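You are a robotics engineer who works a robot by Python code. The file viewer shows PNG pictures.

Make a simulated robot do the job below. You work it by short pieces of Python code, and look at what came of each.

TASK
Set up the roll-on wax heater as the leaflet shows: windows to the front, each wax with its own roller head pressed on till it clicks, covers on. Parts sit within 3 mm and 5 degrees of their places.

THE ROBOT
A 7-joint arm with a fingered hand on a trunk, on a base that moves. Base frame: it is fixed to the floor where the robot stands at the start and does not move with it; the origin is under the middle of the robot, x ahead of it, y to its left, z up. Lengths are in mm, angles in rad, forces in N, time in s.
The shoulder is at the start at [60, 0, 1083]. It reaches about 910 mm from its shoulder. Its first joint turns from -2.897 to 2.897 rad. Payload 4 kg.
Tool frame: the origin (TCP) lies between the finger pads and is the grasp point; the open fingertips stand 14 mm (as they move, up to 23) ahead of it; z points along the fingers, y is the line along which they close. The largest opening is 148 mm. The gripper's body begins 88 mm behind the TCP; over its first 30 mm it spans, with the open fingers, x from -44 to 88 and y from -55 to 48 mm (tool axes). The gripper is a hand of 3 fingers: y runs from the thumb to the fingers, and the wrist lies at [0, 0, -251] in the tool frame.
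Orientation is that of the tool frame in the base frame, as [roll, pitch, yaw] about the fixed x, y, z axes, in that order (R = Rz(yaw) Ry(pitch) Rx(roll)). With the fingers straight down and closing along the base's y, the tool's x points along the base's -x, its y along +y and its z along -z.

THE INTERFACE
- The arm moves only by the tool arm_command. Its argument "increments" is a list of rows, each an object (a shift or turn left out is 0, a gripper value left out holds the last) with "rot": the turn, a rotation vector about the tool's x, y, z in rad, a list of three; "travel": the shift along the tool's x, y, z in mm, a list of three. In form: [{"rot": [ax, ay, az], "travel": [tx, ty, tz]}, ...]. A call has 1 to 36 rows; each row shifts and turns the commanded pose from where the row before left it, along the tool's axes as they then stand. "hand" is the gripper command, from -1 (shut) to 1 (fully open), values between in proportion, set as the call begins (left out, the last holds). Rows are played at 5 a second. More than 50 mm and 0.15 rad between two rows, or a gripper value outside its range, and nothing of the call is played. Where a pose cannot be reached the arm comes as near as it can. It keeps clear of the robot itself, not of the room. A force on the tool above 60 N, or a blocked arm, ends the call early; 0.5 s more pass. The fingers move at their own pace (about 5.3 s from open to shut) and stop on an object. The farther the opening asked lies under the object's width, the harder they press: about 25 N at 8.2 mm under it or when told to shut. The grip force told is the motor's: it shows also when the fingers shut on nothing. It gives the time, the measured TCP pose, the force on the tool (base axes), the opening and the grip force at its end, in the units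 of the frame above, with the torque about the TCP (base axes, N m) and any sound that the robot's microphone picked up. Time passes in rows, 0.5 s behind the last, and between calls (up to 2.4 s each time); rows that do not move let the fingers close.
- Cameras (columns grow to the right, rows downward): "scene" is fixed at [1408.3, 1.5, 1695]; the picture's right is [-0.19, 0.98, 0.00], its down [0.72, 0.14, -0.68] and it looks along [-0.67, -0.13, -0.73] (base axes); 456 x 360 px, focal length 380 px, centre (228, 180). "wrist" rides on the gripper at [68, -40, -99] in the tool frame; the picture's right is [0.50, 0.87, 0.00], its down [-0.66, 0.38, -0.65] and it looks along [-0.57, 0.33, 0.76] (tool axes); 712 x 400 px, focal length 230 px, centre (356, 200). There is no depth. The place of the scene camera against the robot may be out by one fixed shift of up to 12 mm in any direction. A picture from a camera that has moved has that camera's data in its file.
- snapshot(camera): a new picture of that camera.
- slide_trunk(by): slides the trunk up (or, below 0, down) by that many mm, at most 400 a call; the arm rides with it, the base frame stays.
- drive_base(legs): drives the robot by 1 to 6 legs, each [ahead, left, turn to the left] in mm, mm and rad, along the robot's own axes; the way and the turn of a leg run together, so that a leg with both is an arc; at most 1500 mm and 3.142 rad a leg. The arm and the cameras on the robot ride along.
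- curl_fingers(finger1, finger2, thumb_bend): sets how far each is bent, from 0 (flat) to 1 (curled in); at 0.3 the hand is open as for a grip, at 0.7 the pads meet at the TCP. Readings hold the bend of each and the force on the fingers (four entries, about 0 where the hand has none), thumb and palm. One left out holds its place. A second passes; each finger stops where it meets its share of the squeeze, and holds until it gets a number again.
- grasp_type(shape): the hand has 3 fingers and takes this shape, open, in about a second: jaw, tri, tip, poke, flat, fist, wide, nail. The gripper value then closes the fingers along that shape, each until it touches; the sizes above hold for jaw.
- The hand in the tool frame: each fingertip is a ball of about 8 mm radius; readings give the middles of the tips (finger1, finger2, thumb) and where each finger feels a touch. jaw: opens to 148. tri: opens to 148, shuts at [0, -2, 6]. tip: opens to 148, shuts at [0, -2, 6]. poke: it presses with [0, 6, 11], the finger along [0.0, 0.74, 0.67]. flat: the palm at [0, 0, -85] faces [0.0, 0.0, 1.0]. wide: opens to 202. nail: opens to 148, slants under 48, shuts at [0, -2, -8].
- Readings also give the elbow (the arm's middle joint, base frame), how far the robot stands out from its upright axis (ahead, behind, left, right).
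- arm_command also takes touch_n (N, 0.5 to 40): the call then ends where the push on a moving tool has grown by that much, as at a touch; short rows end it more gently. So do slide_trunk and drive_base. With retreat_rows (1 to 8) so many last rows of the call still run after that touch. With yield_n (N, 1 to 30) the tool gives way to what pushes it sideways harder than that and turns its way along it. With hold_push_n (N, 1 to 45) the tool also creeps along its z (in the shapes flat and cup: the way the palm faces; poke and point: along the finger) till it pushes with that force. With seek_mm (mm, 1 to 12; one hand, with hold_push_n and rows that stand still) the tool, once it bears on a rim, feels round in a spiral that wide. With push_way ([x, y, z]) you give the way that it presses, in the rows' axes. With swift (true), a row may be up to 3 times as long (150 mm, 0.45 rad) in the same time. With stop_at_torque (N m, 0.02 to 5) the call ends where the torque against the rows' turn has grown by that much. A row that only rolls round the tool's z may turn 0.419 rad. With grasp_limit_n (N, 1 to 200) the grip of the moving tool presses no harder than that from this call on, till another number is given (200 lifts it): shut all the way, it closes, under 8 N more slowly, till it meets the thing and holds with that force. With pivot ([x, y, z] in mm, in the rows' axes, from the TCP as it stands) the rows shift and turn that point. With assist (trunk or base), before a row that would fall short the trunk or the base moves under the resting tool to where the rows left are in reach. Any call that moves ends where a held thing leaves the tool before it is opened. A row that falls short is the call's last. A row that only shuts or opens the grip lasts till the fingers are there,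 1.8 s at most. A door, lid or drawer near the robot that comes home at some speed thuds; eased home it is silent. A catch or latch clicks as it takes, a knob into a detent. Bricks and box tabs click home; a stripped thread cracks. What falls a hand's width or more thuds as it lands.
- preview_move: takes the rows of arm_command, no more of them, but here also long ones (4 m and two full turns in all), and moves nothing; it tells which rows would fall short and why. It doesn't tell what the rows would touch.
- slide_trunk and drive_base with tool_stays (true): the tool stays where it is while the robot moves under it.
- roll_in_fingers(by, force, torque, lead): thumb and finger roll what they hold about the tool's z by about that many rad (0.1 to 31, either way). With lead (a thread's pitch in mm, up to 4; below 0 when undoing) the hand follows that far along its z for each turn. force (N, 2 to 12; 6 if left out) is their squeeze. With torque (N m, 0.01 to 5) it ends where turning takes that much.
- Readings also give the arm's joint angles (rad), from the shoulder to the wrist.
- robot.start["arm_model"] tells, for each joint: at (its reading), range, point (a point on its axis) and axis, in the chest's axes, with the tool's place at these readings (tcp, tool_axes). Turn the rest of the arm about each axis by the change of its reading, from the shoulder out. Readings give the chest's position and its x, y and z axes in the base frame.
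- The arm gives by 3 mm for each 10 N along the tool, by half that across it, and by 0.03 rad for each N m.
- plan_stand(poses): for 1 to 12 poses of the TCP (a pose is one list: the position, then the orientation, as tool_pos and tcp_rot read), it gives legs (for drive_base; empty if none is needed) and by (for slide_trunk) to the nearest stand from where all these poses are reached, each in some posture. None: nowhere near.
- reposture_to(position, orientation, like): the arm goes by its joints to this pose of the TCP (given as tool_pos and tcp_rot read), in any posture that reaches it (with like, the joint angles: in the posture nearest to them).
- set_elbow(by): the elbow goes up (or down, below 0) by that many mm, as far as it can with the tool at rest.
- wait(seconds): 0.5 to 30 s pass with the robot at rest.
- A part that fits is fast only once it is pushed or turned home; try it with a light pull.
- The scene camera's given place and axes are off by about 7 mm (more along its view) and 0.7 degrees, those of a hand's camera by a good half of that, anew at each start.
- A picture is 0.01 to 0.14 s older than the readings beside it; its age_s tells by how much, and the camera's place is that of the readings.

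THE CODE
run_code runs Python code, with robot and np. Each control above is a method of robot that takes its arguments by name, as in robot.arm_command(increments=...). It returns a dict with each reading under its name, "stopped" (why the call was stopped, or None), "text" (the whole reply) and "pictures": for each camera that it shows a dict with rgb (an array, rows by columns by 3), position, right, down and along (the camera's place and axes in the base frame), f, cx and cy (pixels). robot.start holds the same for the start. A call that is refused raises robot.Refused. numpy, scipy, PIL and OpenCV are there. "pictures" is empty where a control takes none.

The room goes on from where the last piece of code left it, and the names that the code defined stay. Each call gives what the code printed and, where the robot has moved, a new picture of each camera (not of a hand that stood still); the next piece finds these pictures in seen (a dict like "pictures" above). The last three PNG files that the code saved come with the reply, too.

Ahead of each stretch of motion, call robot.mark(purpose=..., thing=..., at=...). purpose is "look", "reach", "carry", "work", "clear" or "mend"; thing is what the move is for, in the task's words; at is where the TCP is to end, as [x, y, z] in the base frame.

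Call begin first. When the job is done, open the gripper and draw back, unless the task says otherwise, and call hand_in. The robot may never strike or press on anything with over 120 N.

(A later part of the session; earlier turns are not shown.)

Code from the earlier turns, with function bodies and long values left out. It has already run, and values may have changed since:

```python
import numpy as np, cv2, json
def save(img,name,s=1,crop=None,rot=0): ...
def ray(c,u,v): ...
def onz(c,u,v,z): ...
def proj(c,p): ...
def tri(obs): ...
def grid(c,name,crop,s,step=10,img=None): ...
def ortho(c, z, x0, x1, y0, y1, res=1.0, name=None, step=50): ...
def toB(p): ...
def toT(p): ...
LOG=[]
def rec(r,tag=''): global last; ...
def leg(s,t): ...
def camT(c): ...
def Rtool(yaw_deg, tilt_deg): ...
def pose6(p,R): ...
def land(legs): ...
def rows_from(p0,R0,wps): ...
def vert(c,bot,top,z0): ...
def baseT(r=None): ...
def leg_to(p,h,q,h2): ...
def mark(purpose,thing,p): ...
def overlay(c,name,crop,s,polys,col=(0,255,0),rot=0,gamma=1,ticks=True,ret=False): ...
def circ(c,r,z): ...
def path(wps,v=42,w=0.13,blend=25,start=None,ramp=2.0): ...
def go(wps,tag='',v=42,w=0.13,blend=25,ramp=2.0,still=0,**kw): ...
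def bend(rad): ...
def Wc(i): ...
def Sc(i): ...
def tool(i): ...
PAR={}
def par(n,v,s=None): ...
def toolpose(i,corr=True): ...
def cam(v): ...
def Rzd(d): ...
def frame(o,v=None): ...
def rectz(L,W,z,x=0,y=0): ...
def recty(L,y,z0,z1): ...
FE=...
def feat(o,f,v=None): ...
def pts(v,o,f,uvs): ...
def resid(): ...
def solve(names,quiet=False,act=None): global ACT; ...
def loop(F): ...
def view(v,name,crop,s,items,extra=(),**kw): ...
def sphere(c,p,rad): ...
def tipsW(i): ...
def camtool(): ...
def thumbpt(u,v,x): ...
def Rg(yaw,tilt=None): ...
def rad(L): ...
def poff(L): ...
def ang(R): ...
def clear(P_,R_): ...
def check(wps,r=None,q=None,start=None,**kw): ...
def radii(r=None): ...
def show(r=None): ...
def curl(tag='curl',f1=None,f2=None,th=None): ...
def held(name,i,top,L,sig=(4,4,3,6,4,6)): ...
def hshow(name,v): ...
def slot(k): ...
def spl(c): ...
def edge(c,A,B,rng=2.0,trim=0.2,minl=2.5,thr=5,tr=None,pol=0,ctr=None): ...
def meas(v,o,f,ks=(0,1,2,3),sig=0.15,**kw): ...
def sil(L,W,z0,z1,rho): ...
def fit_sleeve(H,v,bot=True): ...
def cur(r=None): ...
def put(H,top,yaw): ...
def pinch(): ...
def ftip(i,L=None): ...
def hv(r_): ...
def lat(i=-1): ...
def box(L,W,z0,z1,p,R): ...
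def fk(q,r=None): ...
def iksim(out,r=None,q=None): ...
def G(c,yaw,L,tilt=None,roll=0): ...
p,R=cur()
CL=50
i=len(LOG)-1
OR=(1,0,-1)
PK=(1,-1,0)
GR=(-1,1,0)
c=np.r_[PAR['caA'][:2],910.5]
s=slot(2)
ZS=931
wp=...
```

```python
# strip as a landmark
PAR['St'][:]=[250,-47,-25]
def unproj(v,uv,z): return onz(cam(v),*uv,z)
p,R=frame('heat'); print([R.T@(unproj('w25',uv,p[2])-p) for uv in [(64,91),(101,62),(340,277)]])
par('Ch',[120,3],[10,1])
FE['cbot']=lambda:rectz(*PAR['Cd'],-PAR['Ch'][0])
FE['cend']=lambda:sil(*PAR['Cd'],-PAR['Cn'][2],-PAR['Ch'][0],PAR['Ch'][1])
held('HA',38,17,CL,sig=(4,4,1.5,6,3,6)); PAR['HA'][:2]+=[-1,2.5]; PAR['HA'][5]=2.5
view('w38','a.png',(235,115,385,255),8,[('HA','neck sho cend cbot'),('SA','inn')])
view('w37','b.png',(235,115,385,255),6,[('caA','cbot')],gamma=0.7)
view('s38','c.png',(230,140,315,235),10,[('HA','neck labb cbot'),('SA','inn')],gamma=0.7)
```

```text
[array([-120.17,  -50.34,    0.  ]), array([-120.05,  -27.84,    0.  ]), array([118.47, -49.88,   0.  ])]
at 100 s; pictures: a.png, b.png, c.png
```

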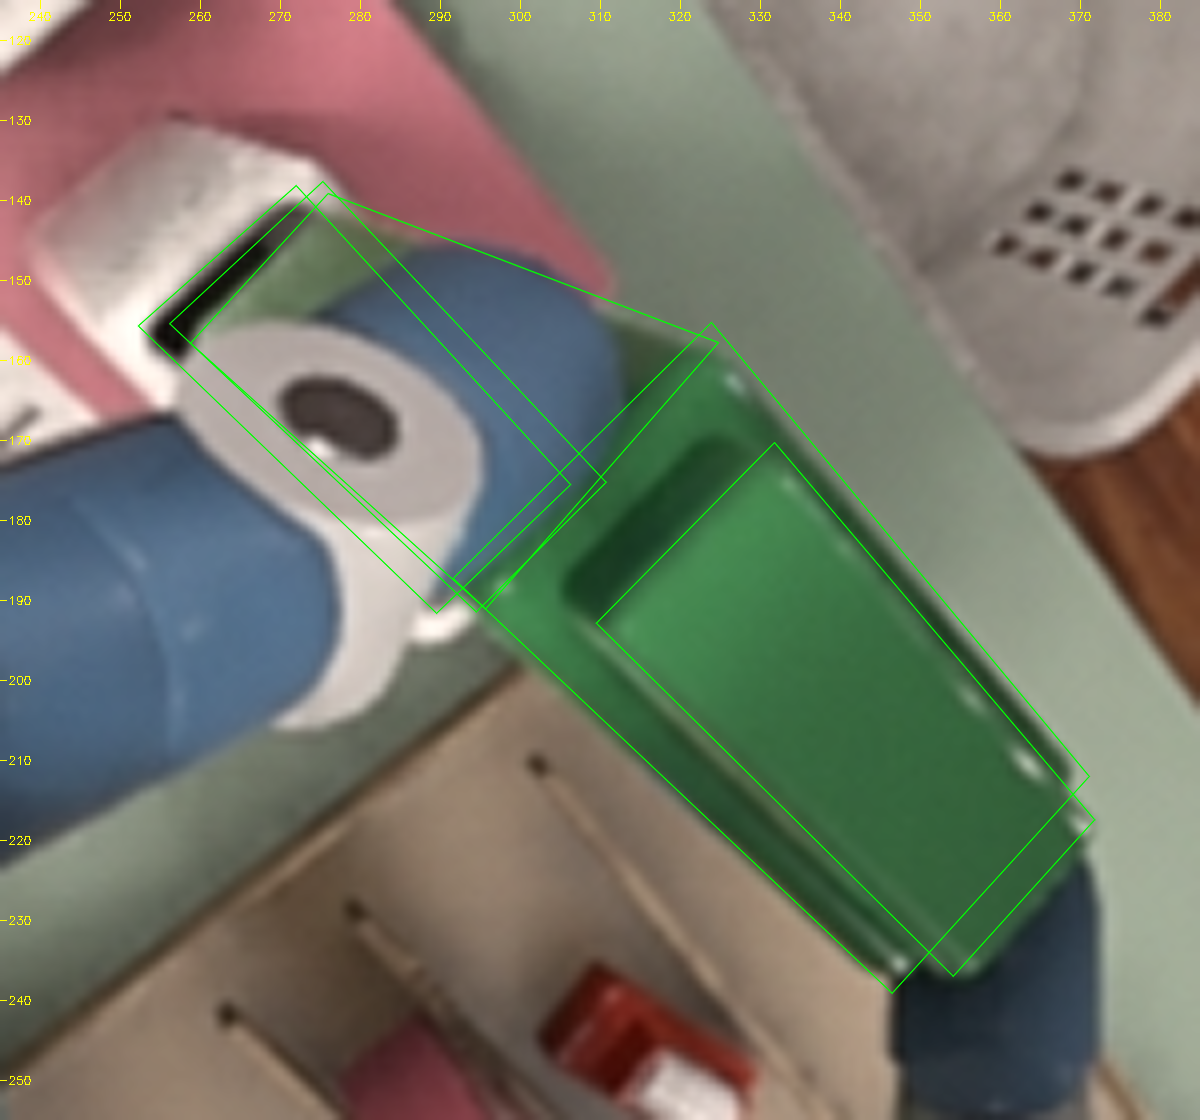

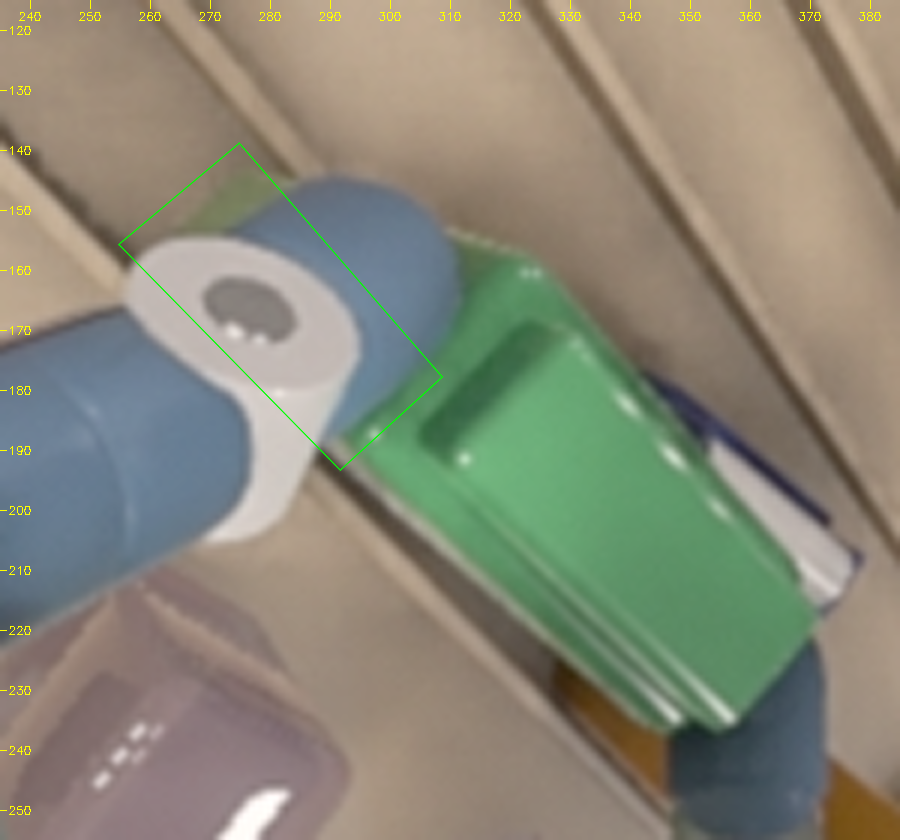

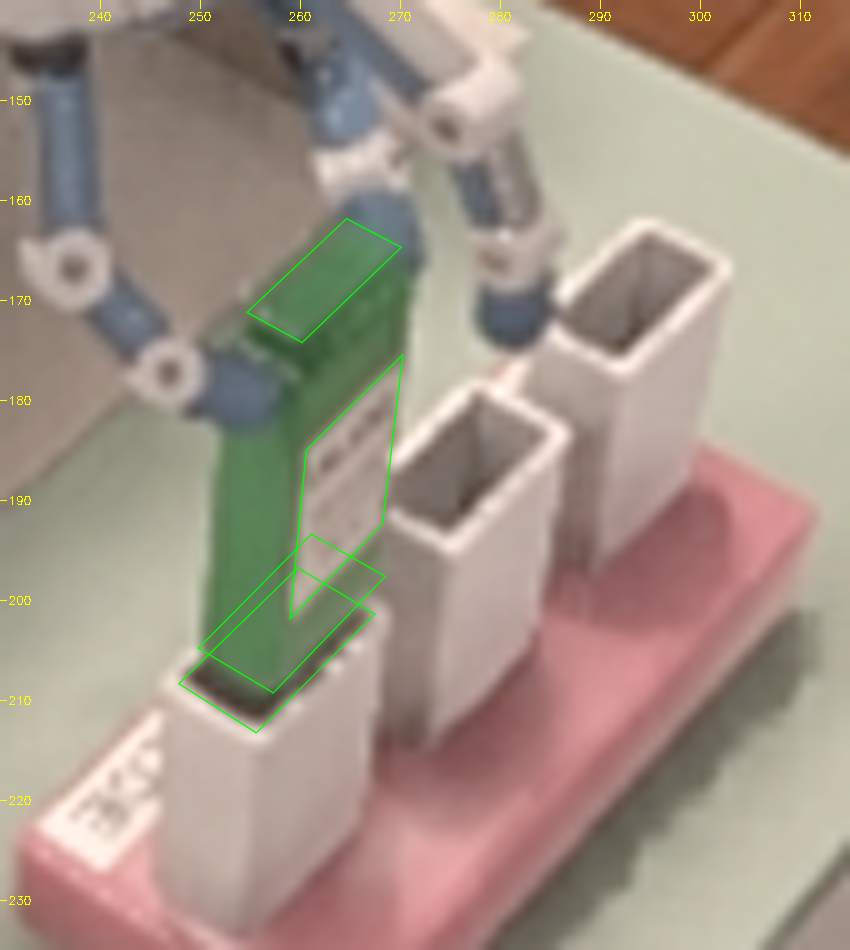

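```python
par('St',[239,-50,-27.8],3)
for v,ks,tr in [('w25',(3,),None),('w25',(0,2),(0.03,0.3)),('w24',(3,),None),('w24',(0,2),(0.03,0.3)),('w12',(0,2),(0.25,0.6)),('w13',(0,2),(0.3,0.6)),('w13',(1,),(0.1,0.7))]:
    meas(v,'heat','strip',ks,rng=3,tr=(tr if 2 not in ks else tr)) if 2 not in ks else (meas(v,'heat','strip',(0,),rng=3,tr=tr),meas(v,'heat','strip',(2,),rng=3,tr=(1-tr[1],1-tr[0])))
meas('w25','heat','p0',rng=3)
solve(['St','v25'],act=['heat'])
def vstrip(v,tr):
    meas(v,'heat','strip',(0,),rng=3,tr=tr);meas(v,'heat','strip',(2,),rng=3,tr=(1-tr[1],1-tr[0]))
for n,k in (('SA',2),('SR',1),('SY',0)): par(n,np.r_[slot(k)[:2],930.7,0],[1.5,1.5,0.6,1])
vstrip('w38',(0.05,0.6)); meas('w38','SR','inn',rng=2);meas('w38','SR','out',rng=2)
meas('w38','SA','inn',(3,),rng=2);meas('w38','SY','inn',(1,),rng=2)
vstrip('w34',(0.35,0.6));meas('w34','SY','inn',rng=4);meas('w34','SA','inn',rng=2);meas('w34','SR','inn',(1,2),rng=2,tr=(0.2,0.7));meas('w25','SA','inn',(1,2),rng=2,tr=(0.2,0.7))
meas('w14','heat','p1',rng=3);meas('w14','SA','inn',rng=4)
for n in ('SA','SR','SY'): meas('s35',n,'inn',rng=1.2)
solve(['SA','SR','SY','v38','v34','v14'],act=['heat','SA','SR','SY'])
par('Ci',[0.5],2)
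FE['cbot']=lambda:rectz(*(PAR['Cd']-2*PAR['Ci'][0]),-121)
def cend():
    F=sil(*PAR['Cd'],-PAR['Cn'][2],-121,3); F[1,:2]+=PAR['Ci'][0]*np.array([1,-1]); return F
FE['cend']=cend
meas('w35','caR','cbot',(1,),rng=3,pol=(1,0,0)); solve(['Ci'],act=['caR'])
meas('w37','caA','cbot',(3,),rng=3,pol=GR,tr=(0.2,0.6),thr=2); solve(['Ci'],act=['caA'])
def fit_cart(H,i,col):
    v='w%d'%i
    for rg in (4,2):
        meas(v,H,'sho',(0,2),rng=rg,pol=col,tr=(0.1,0.9));meas(v,H,'neck',(1,),rng=rg,pol=col)
        meas(v,H,'cbot',(3,),rng=min(rg,3),pol=np.array(col)+0.3,tr=(0.2,0.65));meas(v,H,'cend',(0,),rng=min(rg,3),pol=col,tr=(0.72,0.97),thr=3)
        meas('s%d'%i,H,'labb',rng=1.2,sig=0.4)
        solve([H],act=[H],quiet=rg>2)
    hshow(H,v); p,R=frame(H,v); print(' bottom',p+R@[0,0,-125])
PAR['Ci'][0]=0.7
fit_cart('HA',38,GR)
view('w38','a.png',(235,115,385,255),8,[('HA','neck sho cend cbot'),('SA','inn')])
```

```text
rms 0.31
  St [239.22 -50.15 -26.76] +- [0.11 0.05 0.05]
  v25 [ 0.44  0.86  0.08  0.2  -0.09 -0.22] +- [0.09 0.1  0.23 0.69 0.69 0.66]
rms 0.48
  SA [699.76 333.73 930.36  -0.2 ] +- [0.16 0.08 0.14 0.33]
  SR [614.72 333.75 931.97   0.25] +- [0.16 0.1  0.17 0.28]
  SY [529.76 333.74 931.37  -0.46] +- [0.18 0.12 0.22 0.38]
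  v38 [-0.36 -0.01 -0.15  0.59  0.17 -0.32] +- [0.18 0.16 0.28 0.64 0.68 0.65]
  v34 [ 0.09 -0.03 -0.22  0.09 -0.35 -0.27] +- [0.25 0.09 0.18 0.65 0.66 0.62]
  v14 [-0.12 -0.18 -1.05 -0.09  0.14  0.09] +- [0.08 0.09 0.18 0.66 0.66 0.65]
rms 0.48
  Ci [0.11] +- [0.1]
rms 0.5
  Ci [0.5] +- [2.]
rms 0.56
  HA [ 2.14 -9.76 -0.87  0.87  0.52  3.11] +- [0.69 0.13 0.65 0.15 0.29 0.43]
HA rel [ 2.14  2.12 -1.81  0.87  0.52  3.11] world top [ 700.16  335.02 1063.76] ypr [1.76 1.25 0.28]
 bottom [699.47 337.72 938.79]
at 100 s; pictures: a.png
```

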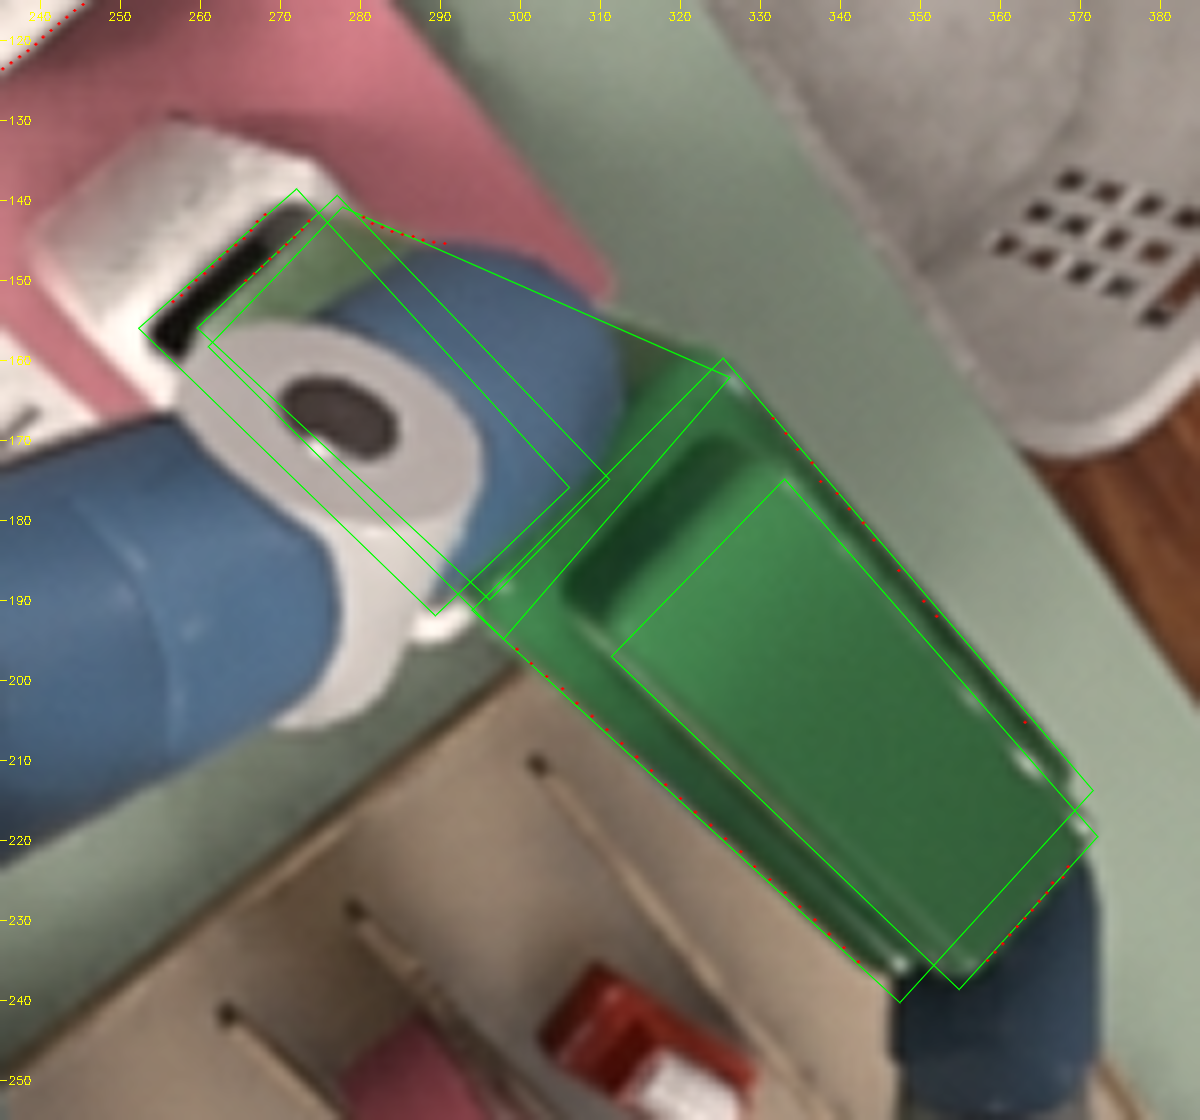

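```python
FE['nbase']=lambda:rectz(*PAR['Cn'][:2],-PAR['Cn'][2])
def fit_cart(H,i,col,corner=None):
    v='w%d'%i
    for rg in (4,2):
        meas(v,H,'sho',(0,),rng=rg,pol=col,tr=(0.1,0.9));meas(v,H,'sho',(2,),rng=rg,pol=np.array(col)-1,tr=(0.1,0.9));meas(v,H,'neck',(1,),rng=rg,pol=col)
        meas(v,H,'nbase',(3,),rng=rg,pol=-1)
        meas(v,H,'cbot',(3,),rng=min(rg,3),pol=np.array(col)+0.3,tr=(0.2,0.65));meas(v,H,'cend',(0,),rng=min(rg,3),pol=np.array(col)-1,tr=(0.8,0.99),thr=3,minl=1)
        meas('s%d'%i,H,'labb',rng=1.2,sig=0.4)
        solve([H],act=[H],quiet=rg>2)
    hshow(H,v); p,R=frame(H,v); print(' bottom',p+R@[0,0,-125])
held('HA',38,17,CL,sig=(4,4,0.7,6,3,6)); PAR['HA'][:2]+=[0,2.3]; PAR['HA'][5]=3; PAR['Ci'][0]=0.5
fit_cart('HA',38,GR)
view('w38','a.png',(235,115,385,255),7,[('HA','neck sho cend cbot'),('SA','inn')])
overlay(cam('w38'),'b.png',(245,125,305,175),16,[])
```

```text
rms 0.53
  HA [-0.59 -9.84  1.38  0.11 -0.73  2.98] +- [0.22 0.11 0.33 0.14 0.1  0.39]
HA rel [-0.59  2.04  0.43  0.11 -0.73  2.98] world top [ 697.42  334.99 1066.  ] ypr [ 1.62  0.45 -0.95]
 bottom [699.46 336.03 941.02]
at 100 s; pictures: a.png, b.png
```

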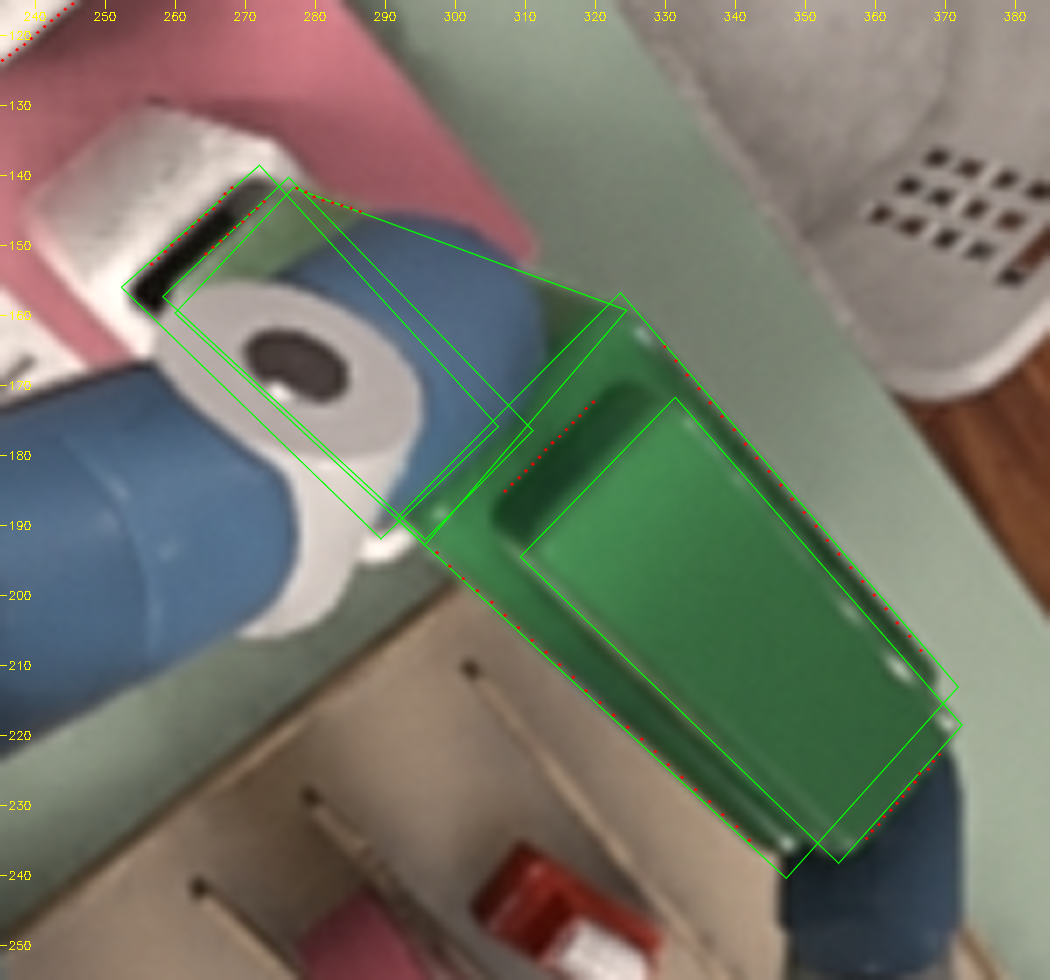

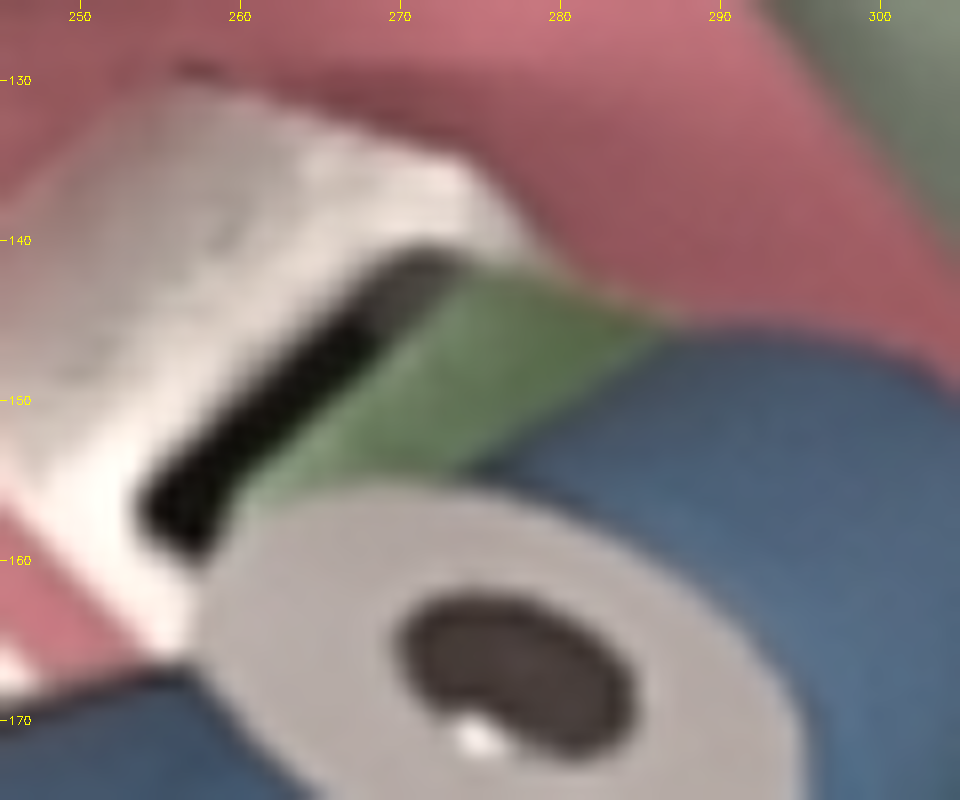

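```python
s=np.array([699.7,333.8,931])
wp=[put('HA',s+[0,0,125+5],0.1),put('HA',s+[0,0,20],0.1)]
res=check(wp)
r=go(wp,'insert',v=5,w=0.012,blend=1.5,touch_n=4); lat()
```

```text
rows 5 clear blue/leaf [247.  57.] max reach 616 end elbow [ 609.  -98. 1260.] q [-0.3   1.15 -0.7   1.06  1.06  0.58  0.49]
#39 stop: stopped in row 27: the force on the tool changed by as much as was asked; the commanded pose now lies on the row's line, as far along as the tool got pinch [699.75 331.31 941.58] ang [-2.38 35.6   0.56] F [1.12 1.29 2.8 ] M [-0.02  0.04  0.14] elbow [ 613. -102. 1263.] chest z 1148.3 clear [247.  60.]
   r,z [[47.1, 6.2], [33.7, 6.0], [36.8, 6.9]] ff [0.0, 8.9, 0.0, 0.0, 7.5, 0.0] grip 8.2 q [-0.297, 1.134, -0.684, 1.054, 1.018, 0.588, 0.508]
    {'touch': [None, [-26.1, 11.9, 5.5], [-3.4, -32.1, 7.0]], 'stopped in row 27': "the force on the tool changed by as much as was asked; the commanded pose now lies on the row's line, as far along as the tool got"}
   lateral [-1.1 -0.1  0.2] f2 [29.19  1.86  1.35] th [-31.97   1.2   -0.24]
at 106 s; pictures: scene, wrist
```

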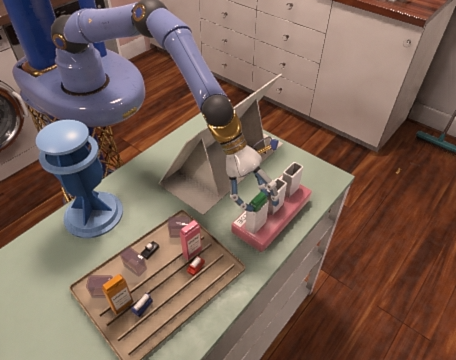

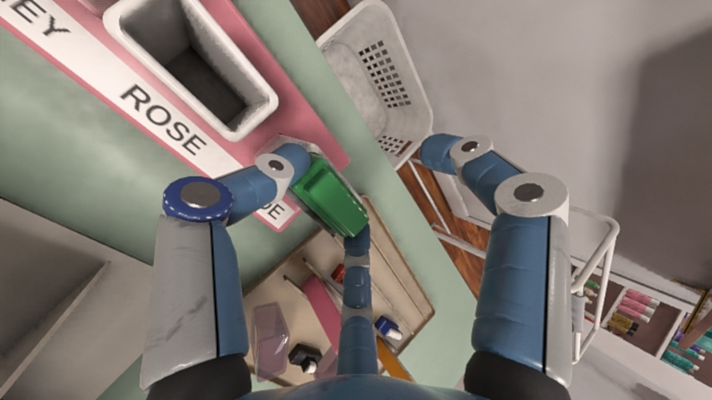

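```python
p,R=cur()
mark('clear','aloe wax cartridge',p+[0,-8,50])
curl('open',f2=45,th=45); iA=len(LOG)-1
c=np.r_[PAR['caR'][:2],910.5]
mark('reach','rose wax cartridge',G(c,-6.7,CL)[0])
wp=[(p+[0,-6,62],R),G(c+[-10,0,85],-6.7,CL),G(c+[0,-1,25],-6.7,CL)]
res=check(wp+[G(c,-6.7,CL)],blend=14)
r=go(wp,'preR',blend=14,v=36,ramp=3,hand=hv(47)); lat()
i=len(LOG)-1
par('CA',[699.7,333.8,959,0],[1.5,1.5,3,1.5])
view('w%d'%iA,'a.png',(235,115,385,255),6,[('CA','neck sho'),('SA','out')])
view('w%d'%i,'b.png',(235,115,385,255),6,[('caR','neck sho')])
```

```text
#40 stop: None pinch [699.07 331.12 940.9 ] ang [-2.45 35.58  0.54] F [-0.58  0.02 -0.1 ] M [0.01 0.02 0.03] elbow [ 611.  -98. 1266.] chest z 1148.3 clear [248.  60.]
   r,z [[47.1, 6.2], [44.4, 6.3], [44.9, 6.8]] ff [0.0, 0.0, 0.0, 0.1, 0.0, 0.0] grip 0.1 q [-0.298, 1.136, -0.684, 1.054, 1.018, 0.586, 0.51]
    {'mean force': [0.7, -0.04, 0.78]}
rows 10 clear blue/leaf [103.  53.] max reach 606 end elbow [ 704. -116. 1316.] q [ 0.02  0.96 -0.44  1.44  1.28  0.41 -0.14]
#41 stop: None pinch [862.38 242.43 934.14] ang [-6.98 36.15  0.33] F [-0.16 -0.54  0.2 ] M [-0.02  0.04  0.01] elbow [ 699. -123. 1328.] chest z 1148.0 clear [108.  61.]
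   r,z [[47.1, 6.2], [45.8, 6.5], [46.8, 5.4]] ff [0.0, 0.0, 0.0, 0.1, 0.0, 0.0] grip 0.2 q [0.007, 0.911, -0.473, 1.447, 1.225, 0.44, -0.07]
   lateral [-1.1 -0.3 -0.1] f2 [39.84 -2.58 -2.49] th [-40.48  -3.94  -2.12]
at 110 s; pictures: scene, wrist, a.png, b.png
```

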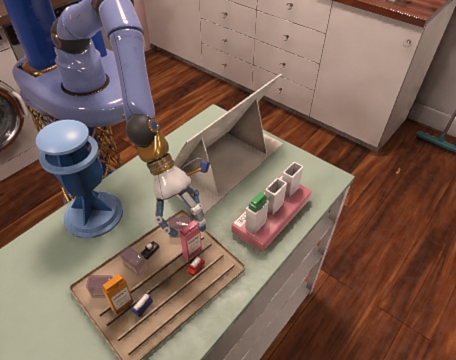

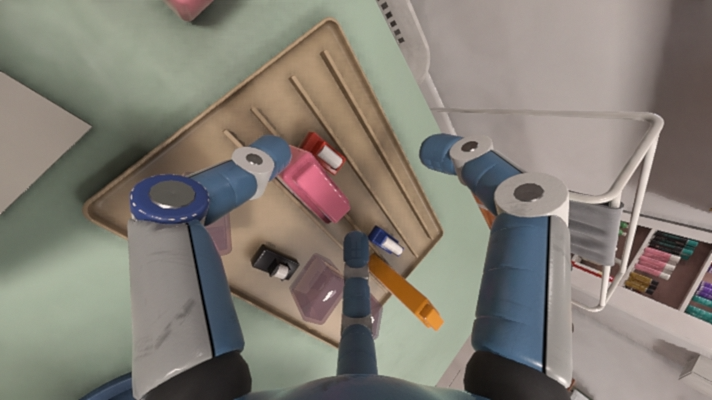

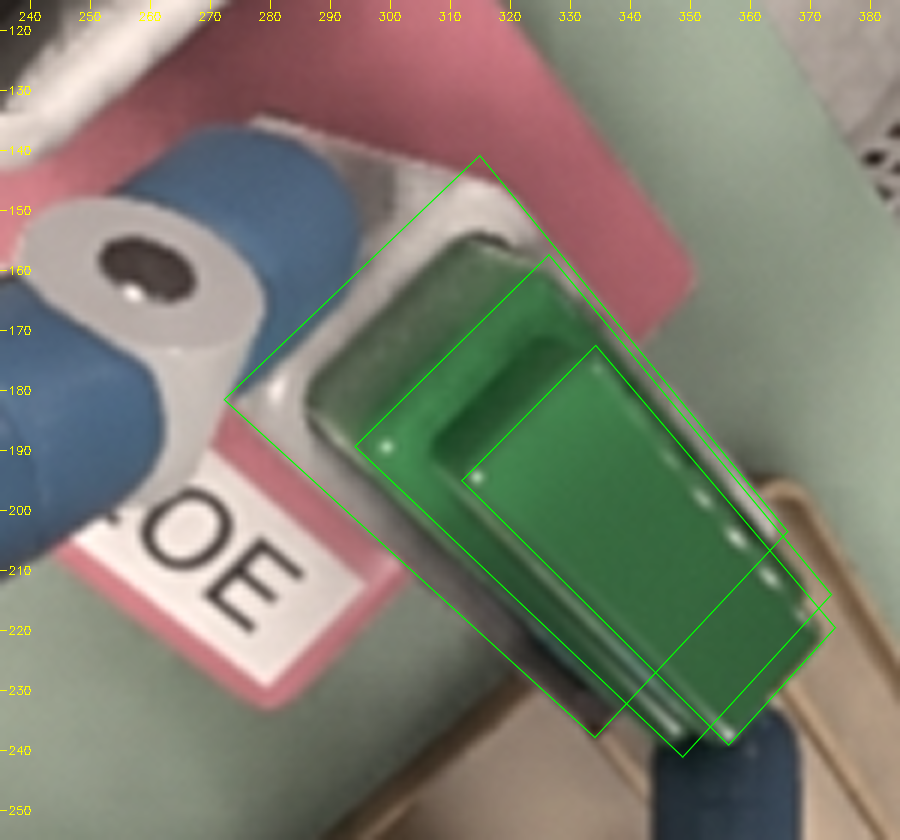

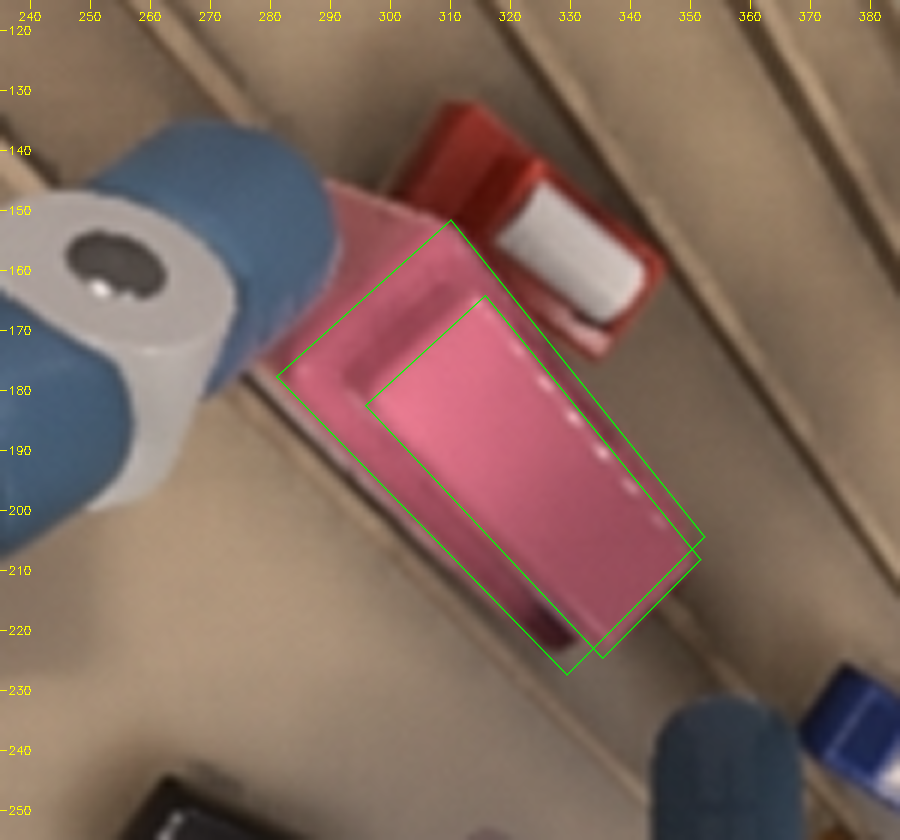

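```python
r=go([G(c,-6.7,CL)],'down',v=12)
curl('grip',f2=30,th=33); lat(); iG=len(LOG)-1; top=PAR['zca'][0]-pinch()[2]
assert last['grip_force']>6
s=np.array([614.9,333.8,931])
wp=[G(c+[0,5,110],-6.7,CL),G([810,270,1062],-4,CL),G([630,282,1062],-2.5,CL),G([s[0],s[1]-3,1060],-2.5,CL),G([s[0],s[1]-2.5,ZS+107.5+9],-2.5,CL)]
res=check(wp,blend=12)
mark('carry','rose wax cartridge into the ROSE sleeve',G([s[0],s[1],942],0,CL)[0])
r=go(wp,'hover',blend=12,v=34,ramp=3); lat()
i=len(LOG)-1;v='w%d'%i
vstrip(v,(0.03,0.3)); meas(v,'heat','strip',(3,),rng=2); meas(v,'SY','inn',rng=2);meas(v,'SY','out',rng=2);meas(v,'SR','inn',(3,),rng=2)
solve(['SR','SY','v%d'%i],act=['heat','SR','SY'])
held('HR',i,top,CL,sig=(4,4,0.7,6,3,6)); T=ftip(i); PAR['HR'][:2]+=(T[1]+T[2])[:2]/2; PAR['HR'][5]=2.5
fit_cart('HR',i,(1.5,-1,0))
view(v,'a.png',(235,115,385,255),7,[('HR','neck sho cend cbot'),('SR','inn')])
overlay(cam(v),'b.png',(245,125,305,175),14,[])
```

```text
#42 stop: None pinch [862.03 243.96 909.81] ang [-6.49 35.78 -0.02] F [1.02 0.21 0.1 ] M [ 0.   -0.01  0.02] elbow [ 705. -118. 1315.] chest z 1148.0 clear [103.  57.]
   r,z [[47.1, 6.2], [45.8, 6.5], [46.8, 5.4]] ff [0.0, 0.0, 0.1, 0.0, 0.1, 0.0] grip 0.1 q [0.031, 0.953, -0.431, 1.433, 1.255, 0.407, -0.119]
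#43 stop: None pinch [862.   244.19 909.55] ang [-6.49 35.77 -0.  ] F [ 0.69 -0.42  0.1 ] M [ 0.01 -0.   -0.03] elbow [ 706. -115. 1316.] chest z 1148.0 clear [103.  57.]
   r,z [[47.1, 6.2], [32.5, 7.0], [35.6, 5.6]] ff [0.1, 12.1, 0.1, 0.1, 12.1, 0.1] grip 12.4 q [0.031, 0.953, -0.431, 1.433, 1.255, 0.407, -0.119]
    {'mean force': [-0.19, 0.07, -0.02], 'touch': [None, [-24.2, 12.5, 8.1], [-2.4, -30.6, 6.1]]}
   lateral [-1.1 -1.8 -0.1] f2 [29.02  4.14  1.78] th [-30.78   0.71   1.01]
rows 13 clear blue/leaf [107.  59.] max reach 621 end elbow [ 569. -126. 1296.] q [-0.47  1.04 -0.84  0.95  0.84  0.78  0.83]
#44 stop: None pinch [ 613.5   331.48 1047.7 ] ang [-2.29 35.98  0.18] F [-0.03  0.89 -1.1 ] M [ 0.01 -0.   -0.03] elbow [ 571. -126. 1296.] chest z 1147.8 clear [281. 118.]
   r,z [[47.1, 6.2], [32.7, 6.8], [35.6, 5.6]] ff [0.0, 12.8, 0.1, 0.0, 12.9, 0.1] grip 12.9 q [-0.464, 1.045, -0.834, 0.939, 0.84, 0.778, 0.831]
    {'touch': [None, [-24.7, 13.5, 6.7], [-1.8, -31.3, 6.1]]}
   lateral [-1.1 -2.  -0.1] f2 [29.33  4.08  1.97] th [-30.78   0.71   1.01]
rms 0.5
  SR [614.7  333.75 931.94   0.24] +- [0.05 0.06 0.13 0.27]
  SY [529.89 333.8  931.3   -0.36] +- [0.05 0.07 0.12 0.24]
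  v44 [ 0.33  0.15 -0.05  0.54 -1.81  0.66] +- [0.12 0.14 0.26 0.63 0.62 0.68]
rms 0.48
  HR [ -1.57 -10.27   2.89  -0.7   -0.83   3.38] +- [0.22 0.11 0.32 0.15 0.1  0.42]
HR rel [-1.57  1.62  0.68 -0.7  -0.83  3.38] world top [ 612.38  333.3  1066.59] ypr [ 1.13 -0.7  -0.73]
 bottom [613.99 331.81 941.61]
at 116 s; pictures: scene, wrist, a.png, b.png
```

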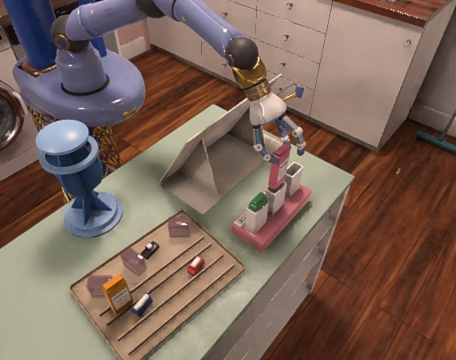

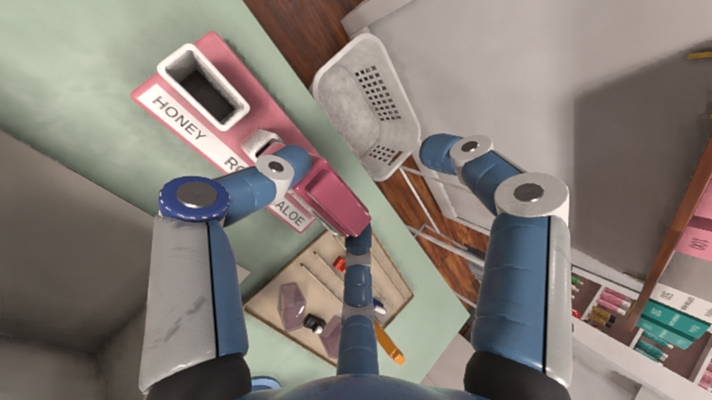

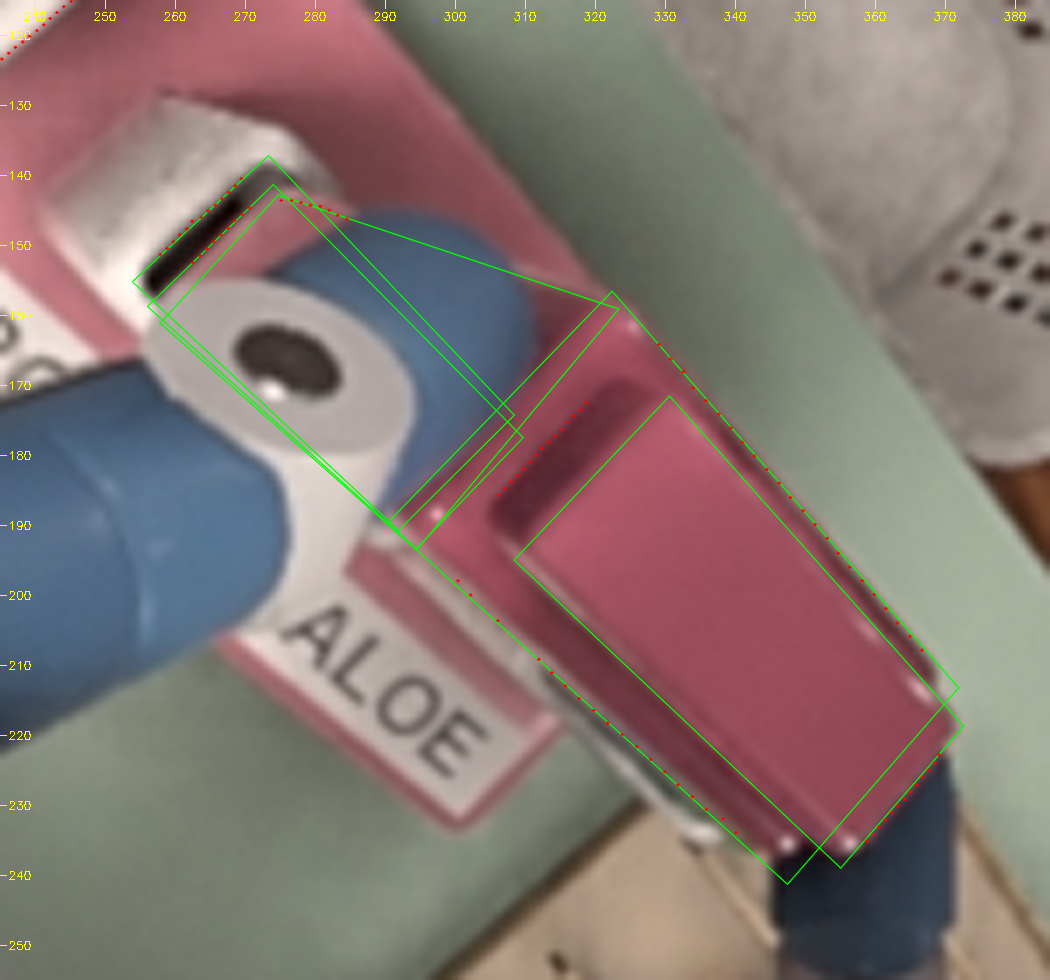

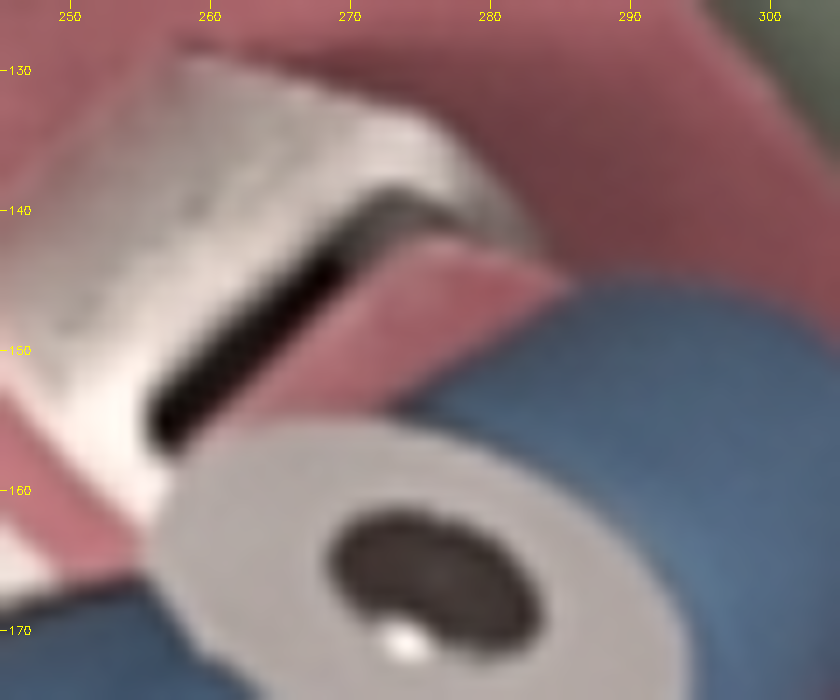

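```python
s=np.array([614.7,333.8,931])
wp=[put('HR',s+[0,0,125+5],0.1),put('HR',s+[0,0,22],0.1)]
res=check(wp)
r=go(wp,'insert',v=5,w=0.012,blend=1.5,touch_n=4); lat(); print('top',pinch()[2]+top)
p,R=cur(); c=np.r_[PAR['caH'][:2],910.5]
wp=[(p+[0,-6,66],R),G(c+[-20,0,95],-6.5,CL),G(c+[0,-1,25],-6.5,CL)]
res=check(wp+[G(c,-6.5,CL)],blend=14)
for q,P_,R_ in res[::2]: print((P_[7]+R_@poff(CL)).round(),P_[3].round(),np.round(clear(P_,R_)),round(np.linalg.norm(P_[5]-P_[1])),q)
```

```text
rows 5 clear blue/leaf [273.  55.] max reach 618 end elbow [ 565. -110. 1257.] q [-0.45  1.16 -0.71  1.05  0.94  0.53  0.72]
#45 stop: stopped in row 26: the force on the tool changed by as much as was asked; the commanded pose now lies on the row's line, as far along as the tool got pinch [616.28 331.8  939.59] ang [-3.43 36.63  0.8 ] F [-0.24  0.44 -0.8 ] M [0.03 0.03 0.04] elbow [ 562. -111. 1258.] chest z 1148.4 clear [276.  56.]
   r,z [[47.1, 6.2], [33.1, 5.7], [35.0, 6.3]] ff [0.0, 11.1, 0.0, 0.0, 12.0, 0.0] grip 11.3 q [-0.459, 1.159, -0.738, 1.054, 0.958, 0.55, 0.721]
    {'touch': [None, [-26.1, 13.7, 6.0], [-3.5, -31.2, 6.9]], 'stopped in row 26': "the force on the tool changed by as much as was asked; the commanded pose now lies on the row's line, as far along as the tool got"}
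   lateral [-1.1 -1.3  0.3] f2 [29.33  2.78  2.39] th [-30.46   1.64   0.82]
top 957.8532809396586
rows 17 clear blue/leaf [29. 59.] max reach 627 end elbow [ 839. -124. 1236.] q [ 0.45  1.21 -0.51  0.89  1.16  0.77 -0.11]
[616. 331. 952.] [ 561. -114. 1265.] [277.  60.] 606 [-0.46  1.14 -0.75  1.06  0.95  0.57  0.72]
[ 636.  321. 1005.] [ 568. -127. 1299.] [283.  82.] 599 [-0.46  1.03 -0.78  1.11  0.92  0.63  0.7 ]
[ 715.  302. 1006.] [ 607. -128. 1323.] [254.  67.] 580 [-0.34  0.94 -0.7   1.24  0.97  0.59  0.48]
[ 794.  283. 1006.] [ 651. -129. 1336.] [196.  61.] 570 [-0.18  0.9  -0.64  1.3   1.02  0.59  0.29]
[ 874.  263. 1006.] [ 696. -128. 1337.] [148. 101.] 572 [-0.02  0.89 -0.6   1.28  1.06  0.63  0.13]
[ 953.  244. 1006.] [ 743. -129. 1327.] [117. 154.] 585 [ 0.15  0.93 -0.58  1.2   1.08  0.71  0.04]
[1033.  225. 1005.] [ 793. -131. 1304.] [104. 216.] 608 [ 0.32  1.   -0.58  1.04  1.09  0.82 -0.01]
[1076.  217.  955.] [ 829. -128. 1263.] [ 62. 248.] 623 [ 0.43  1.13 -0.54  0.93  1.13  0.81 -0.07]
[1081.  218.  910.] [ 839. -124. 1236.] [ 29. 242.] 627 [ 0.45  1.21 -0.51  0.89  1.16  0.77 -0.11]
at 122 s; pictures: scene, wrist
```

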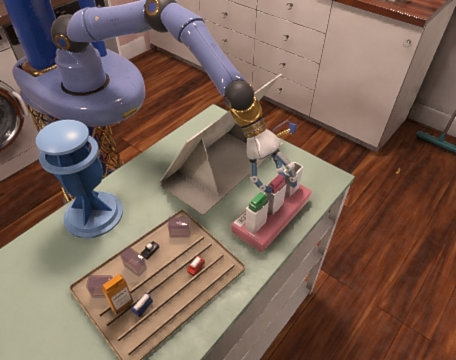

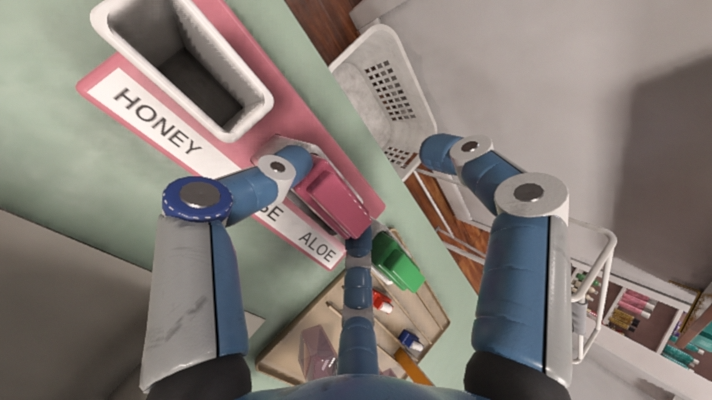

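```python
mark('clear','rose wax cartridge',p+[0,-8,50])
curl('open',f2=45,th=45); iR=len(LOG)-1
mark('reach','honey wax cartridge',G(c,-6.5,CL)[0])
r=go(wp,'preH',blend=14,v=40,ramp=3,hand=hv(47)); lat()
i=len(LOG)-1
res=check([G(c,-6.5,CL)])
view('w%d'%i,'b.png',(235,115,385,255),6,[('caH','neck sho')])
```

```text
#46 stop: None pinch [616.84 331.6  939.93] ang [-3.47 36.65  0.75] F [-0.44 -0.24  0.1 ] M [0.   0.   0.01] elbow [ 563. -115. 1259.] chest z 1148.5 clear [276.  56.]
   r,z [[47.1, 6.2], [46.1, 6.5], [46.0, 5.1]] ff [0.0, 0.0, 0.0, 0.0, 0.0, 0.1] grip 0.0 q [-0.459, 1.159, -0.74, 1.056, 0.958, 0.55, 0.723]
    {'mean force': [-0.3, 0.08, -0.14]}
#47 stop: None pinch [1081.52  216.44  934.85] ang [-6.59 36.08  0.16] F [-0.22 -0.23  0.6 ] M [0.03 0.01 0.01] elbow [ 837. -131. 1252.] chest z 1148.6 clear [ 48. 253.]
   r,z [[47.1, 6.2], [45.7, 5.5], [46.0, 5.1]] ff [0.0, 0.1, 0.0, 0.0, 0.0, 0.0] grip 0.0 q [0.45, 1.164, -0.503, 0.913, 1.122, 0.785, -0.084]
   lateral [-1.1 -0.  -0.2] f2 [39.63 -3.36 -1.82] th [-39.74  -3.86  -1.69]
rows 3 clear blue/leaf [ 30. 244.] max reach 627 end elbow [ 841. -126. 1237.] q [ 0.46  1.21 -0.49  0.89  1.14  0.76 -0.11]
at 127 s; pictures: scene, wrist, b.png
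```

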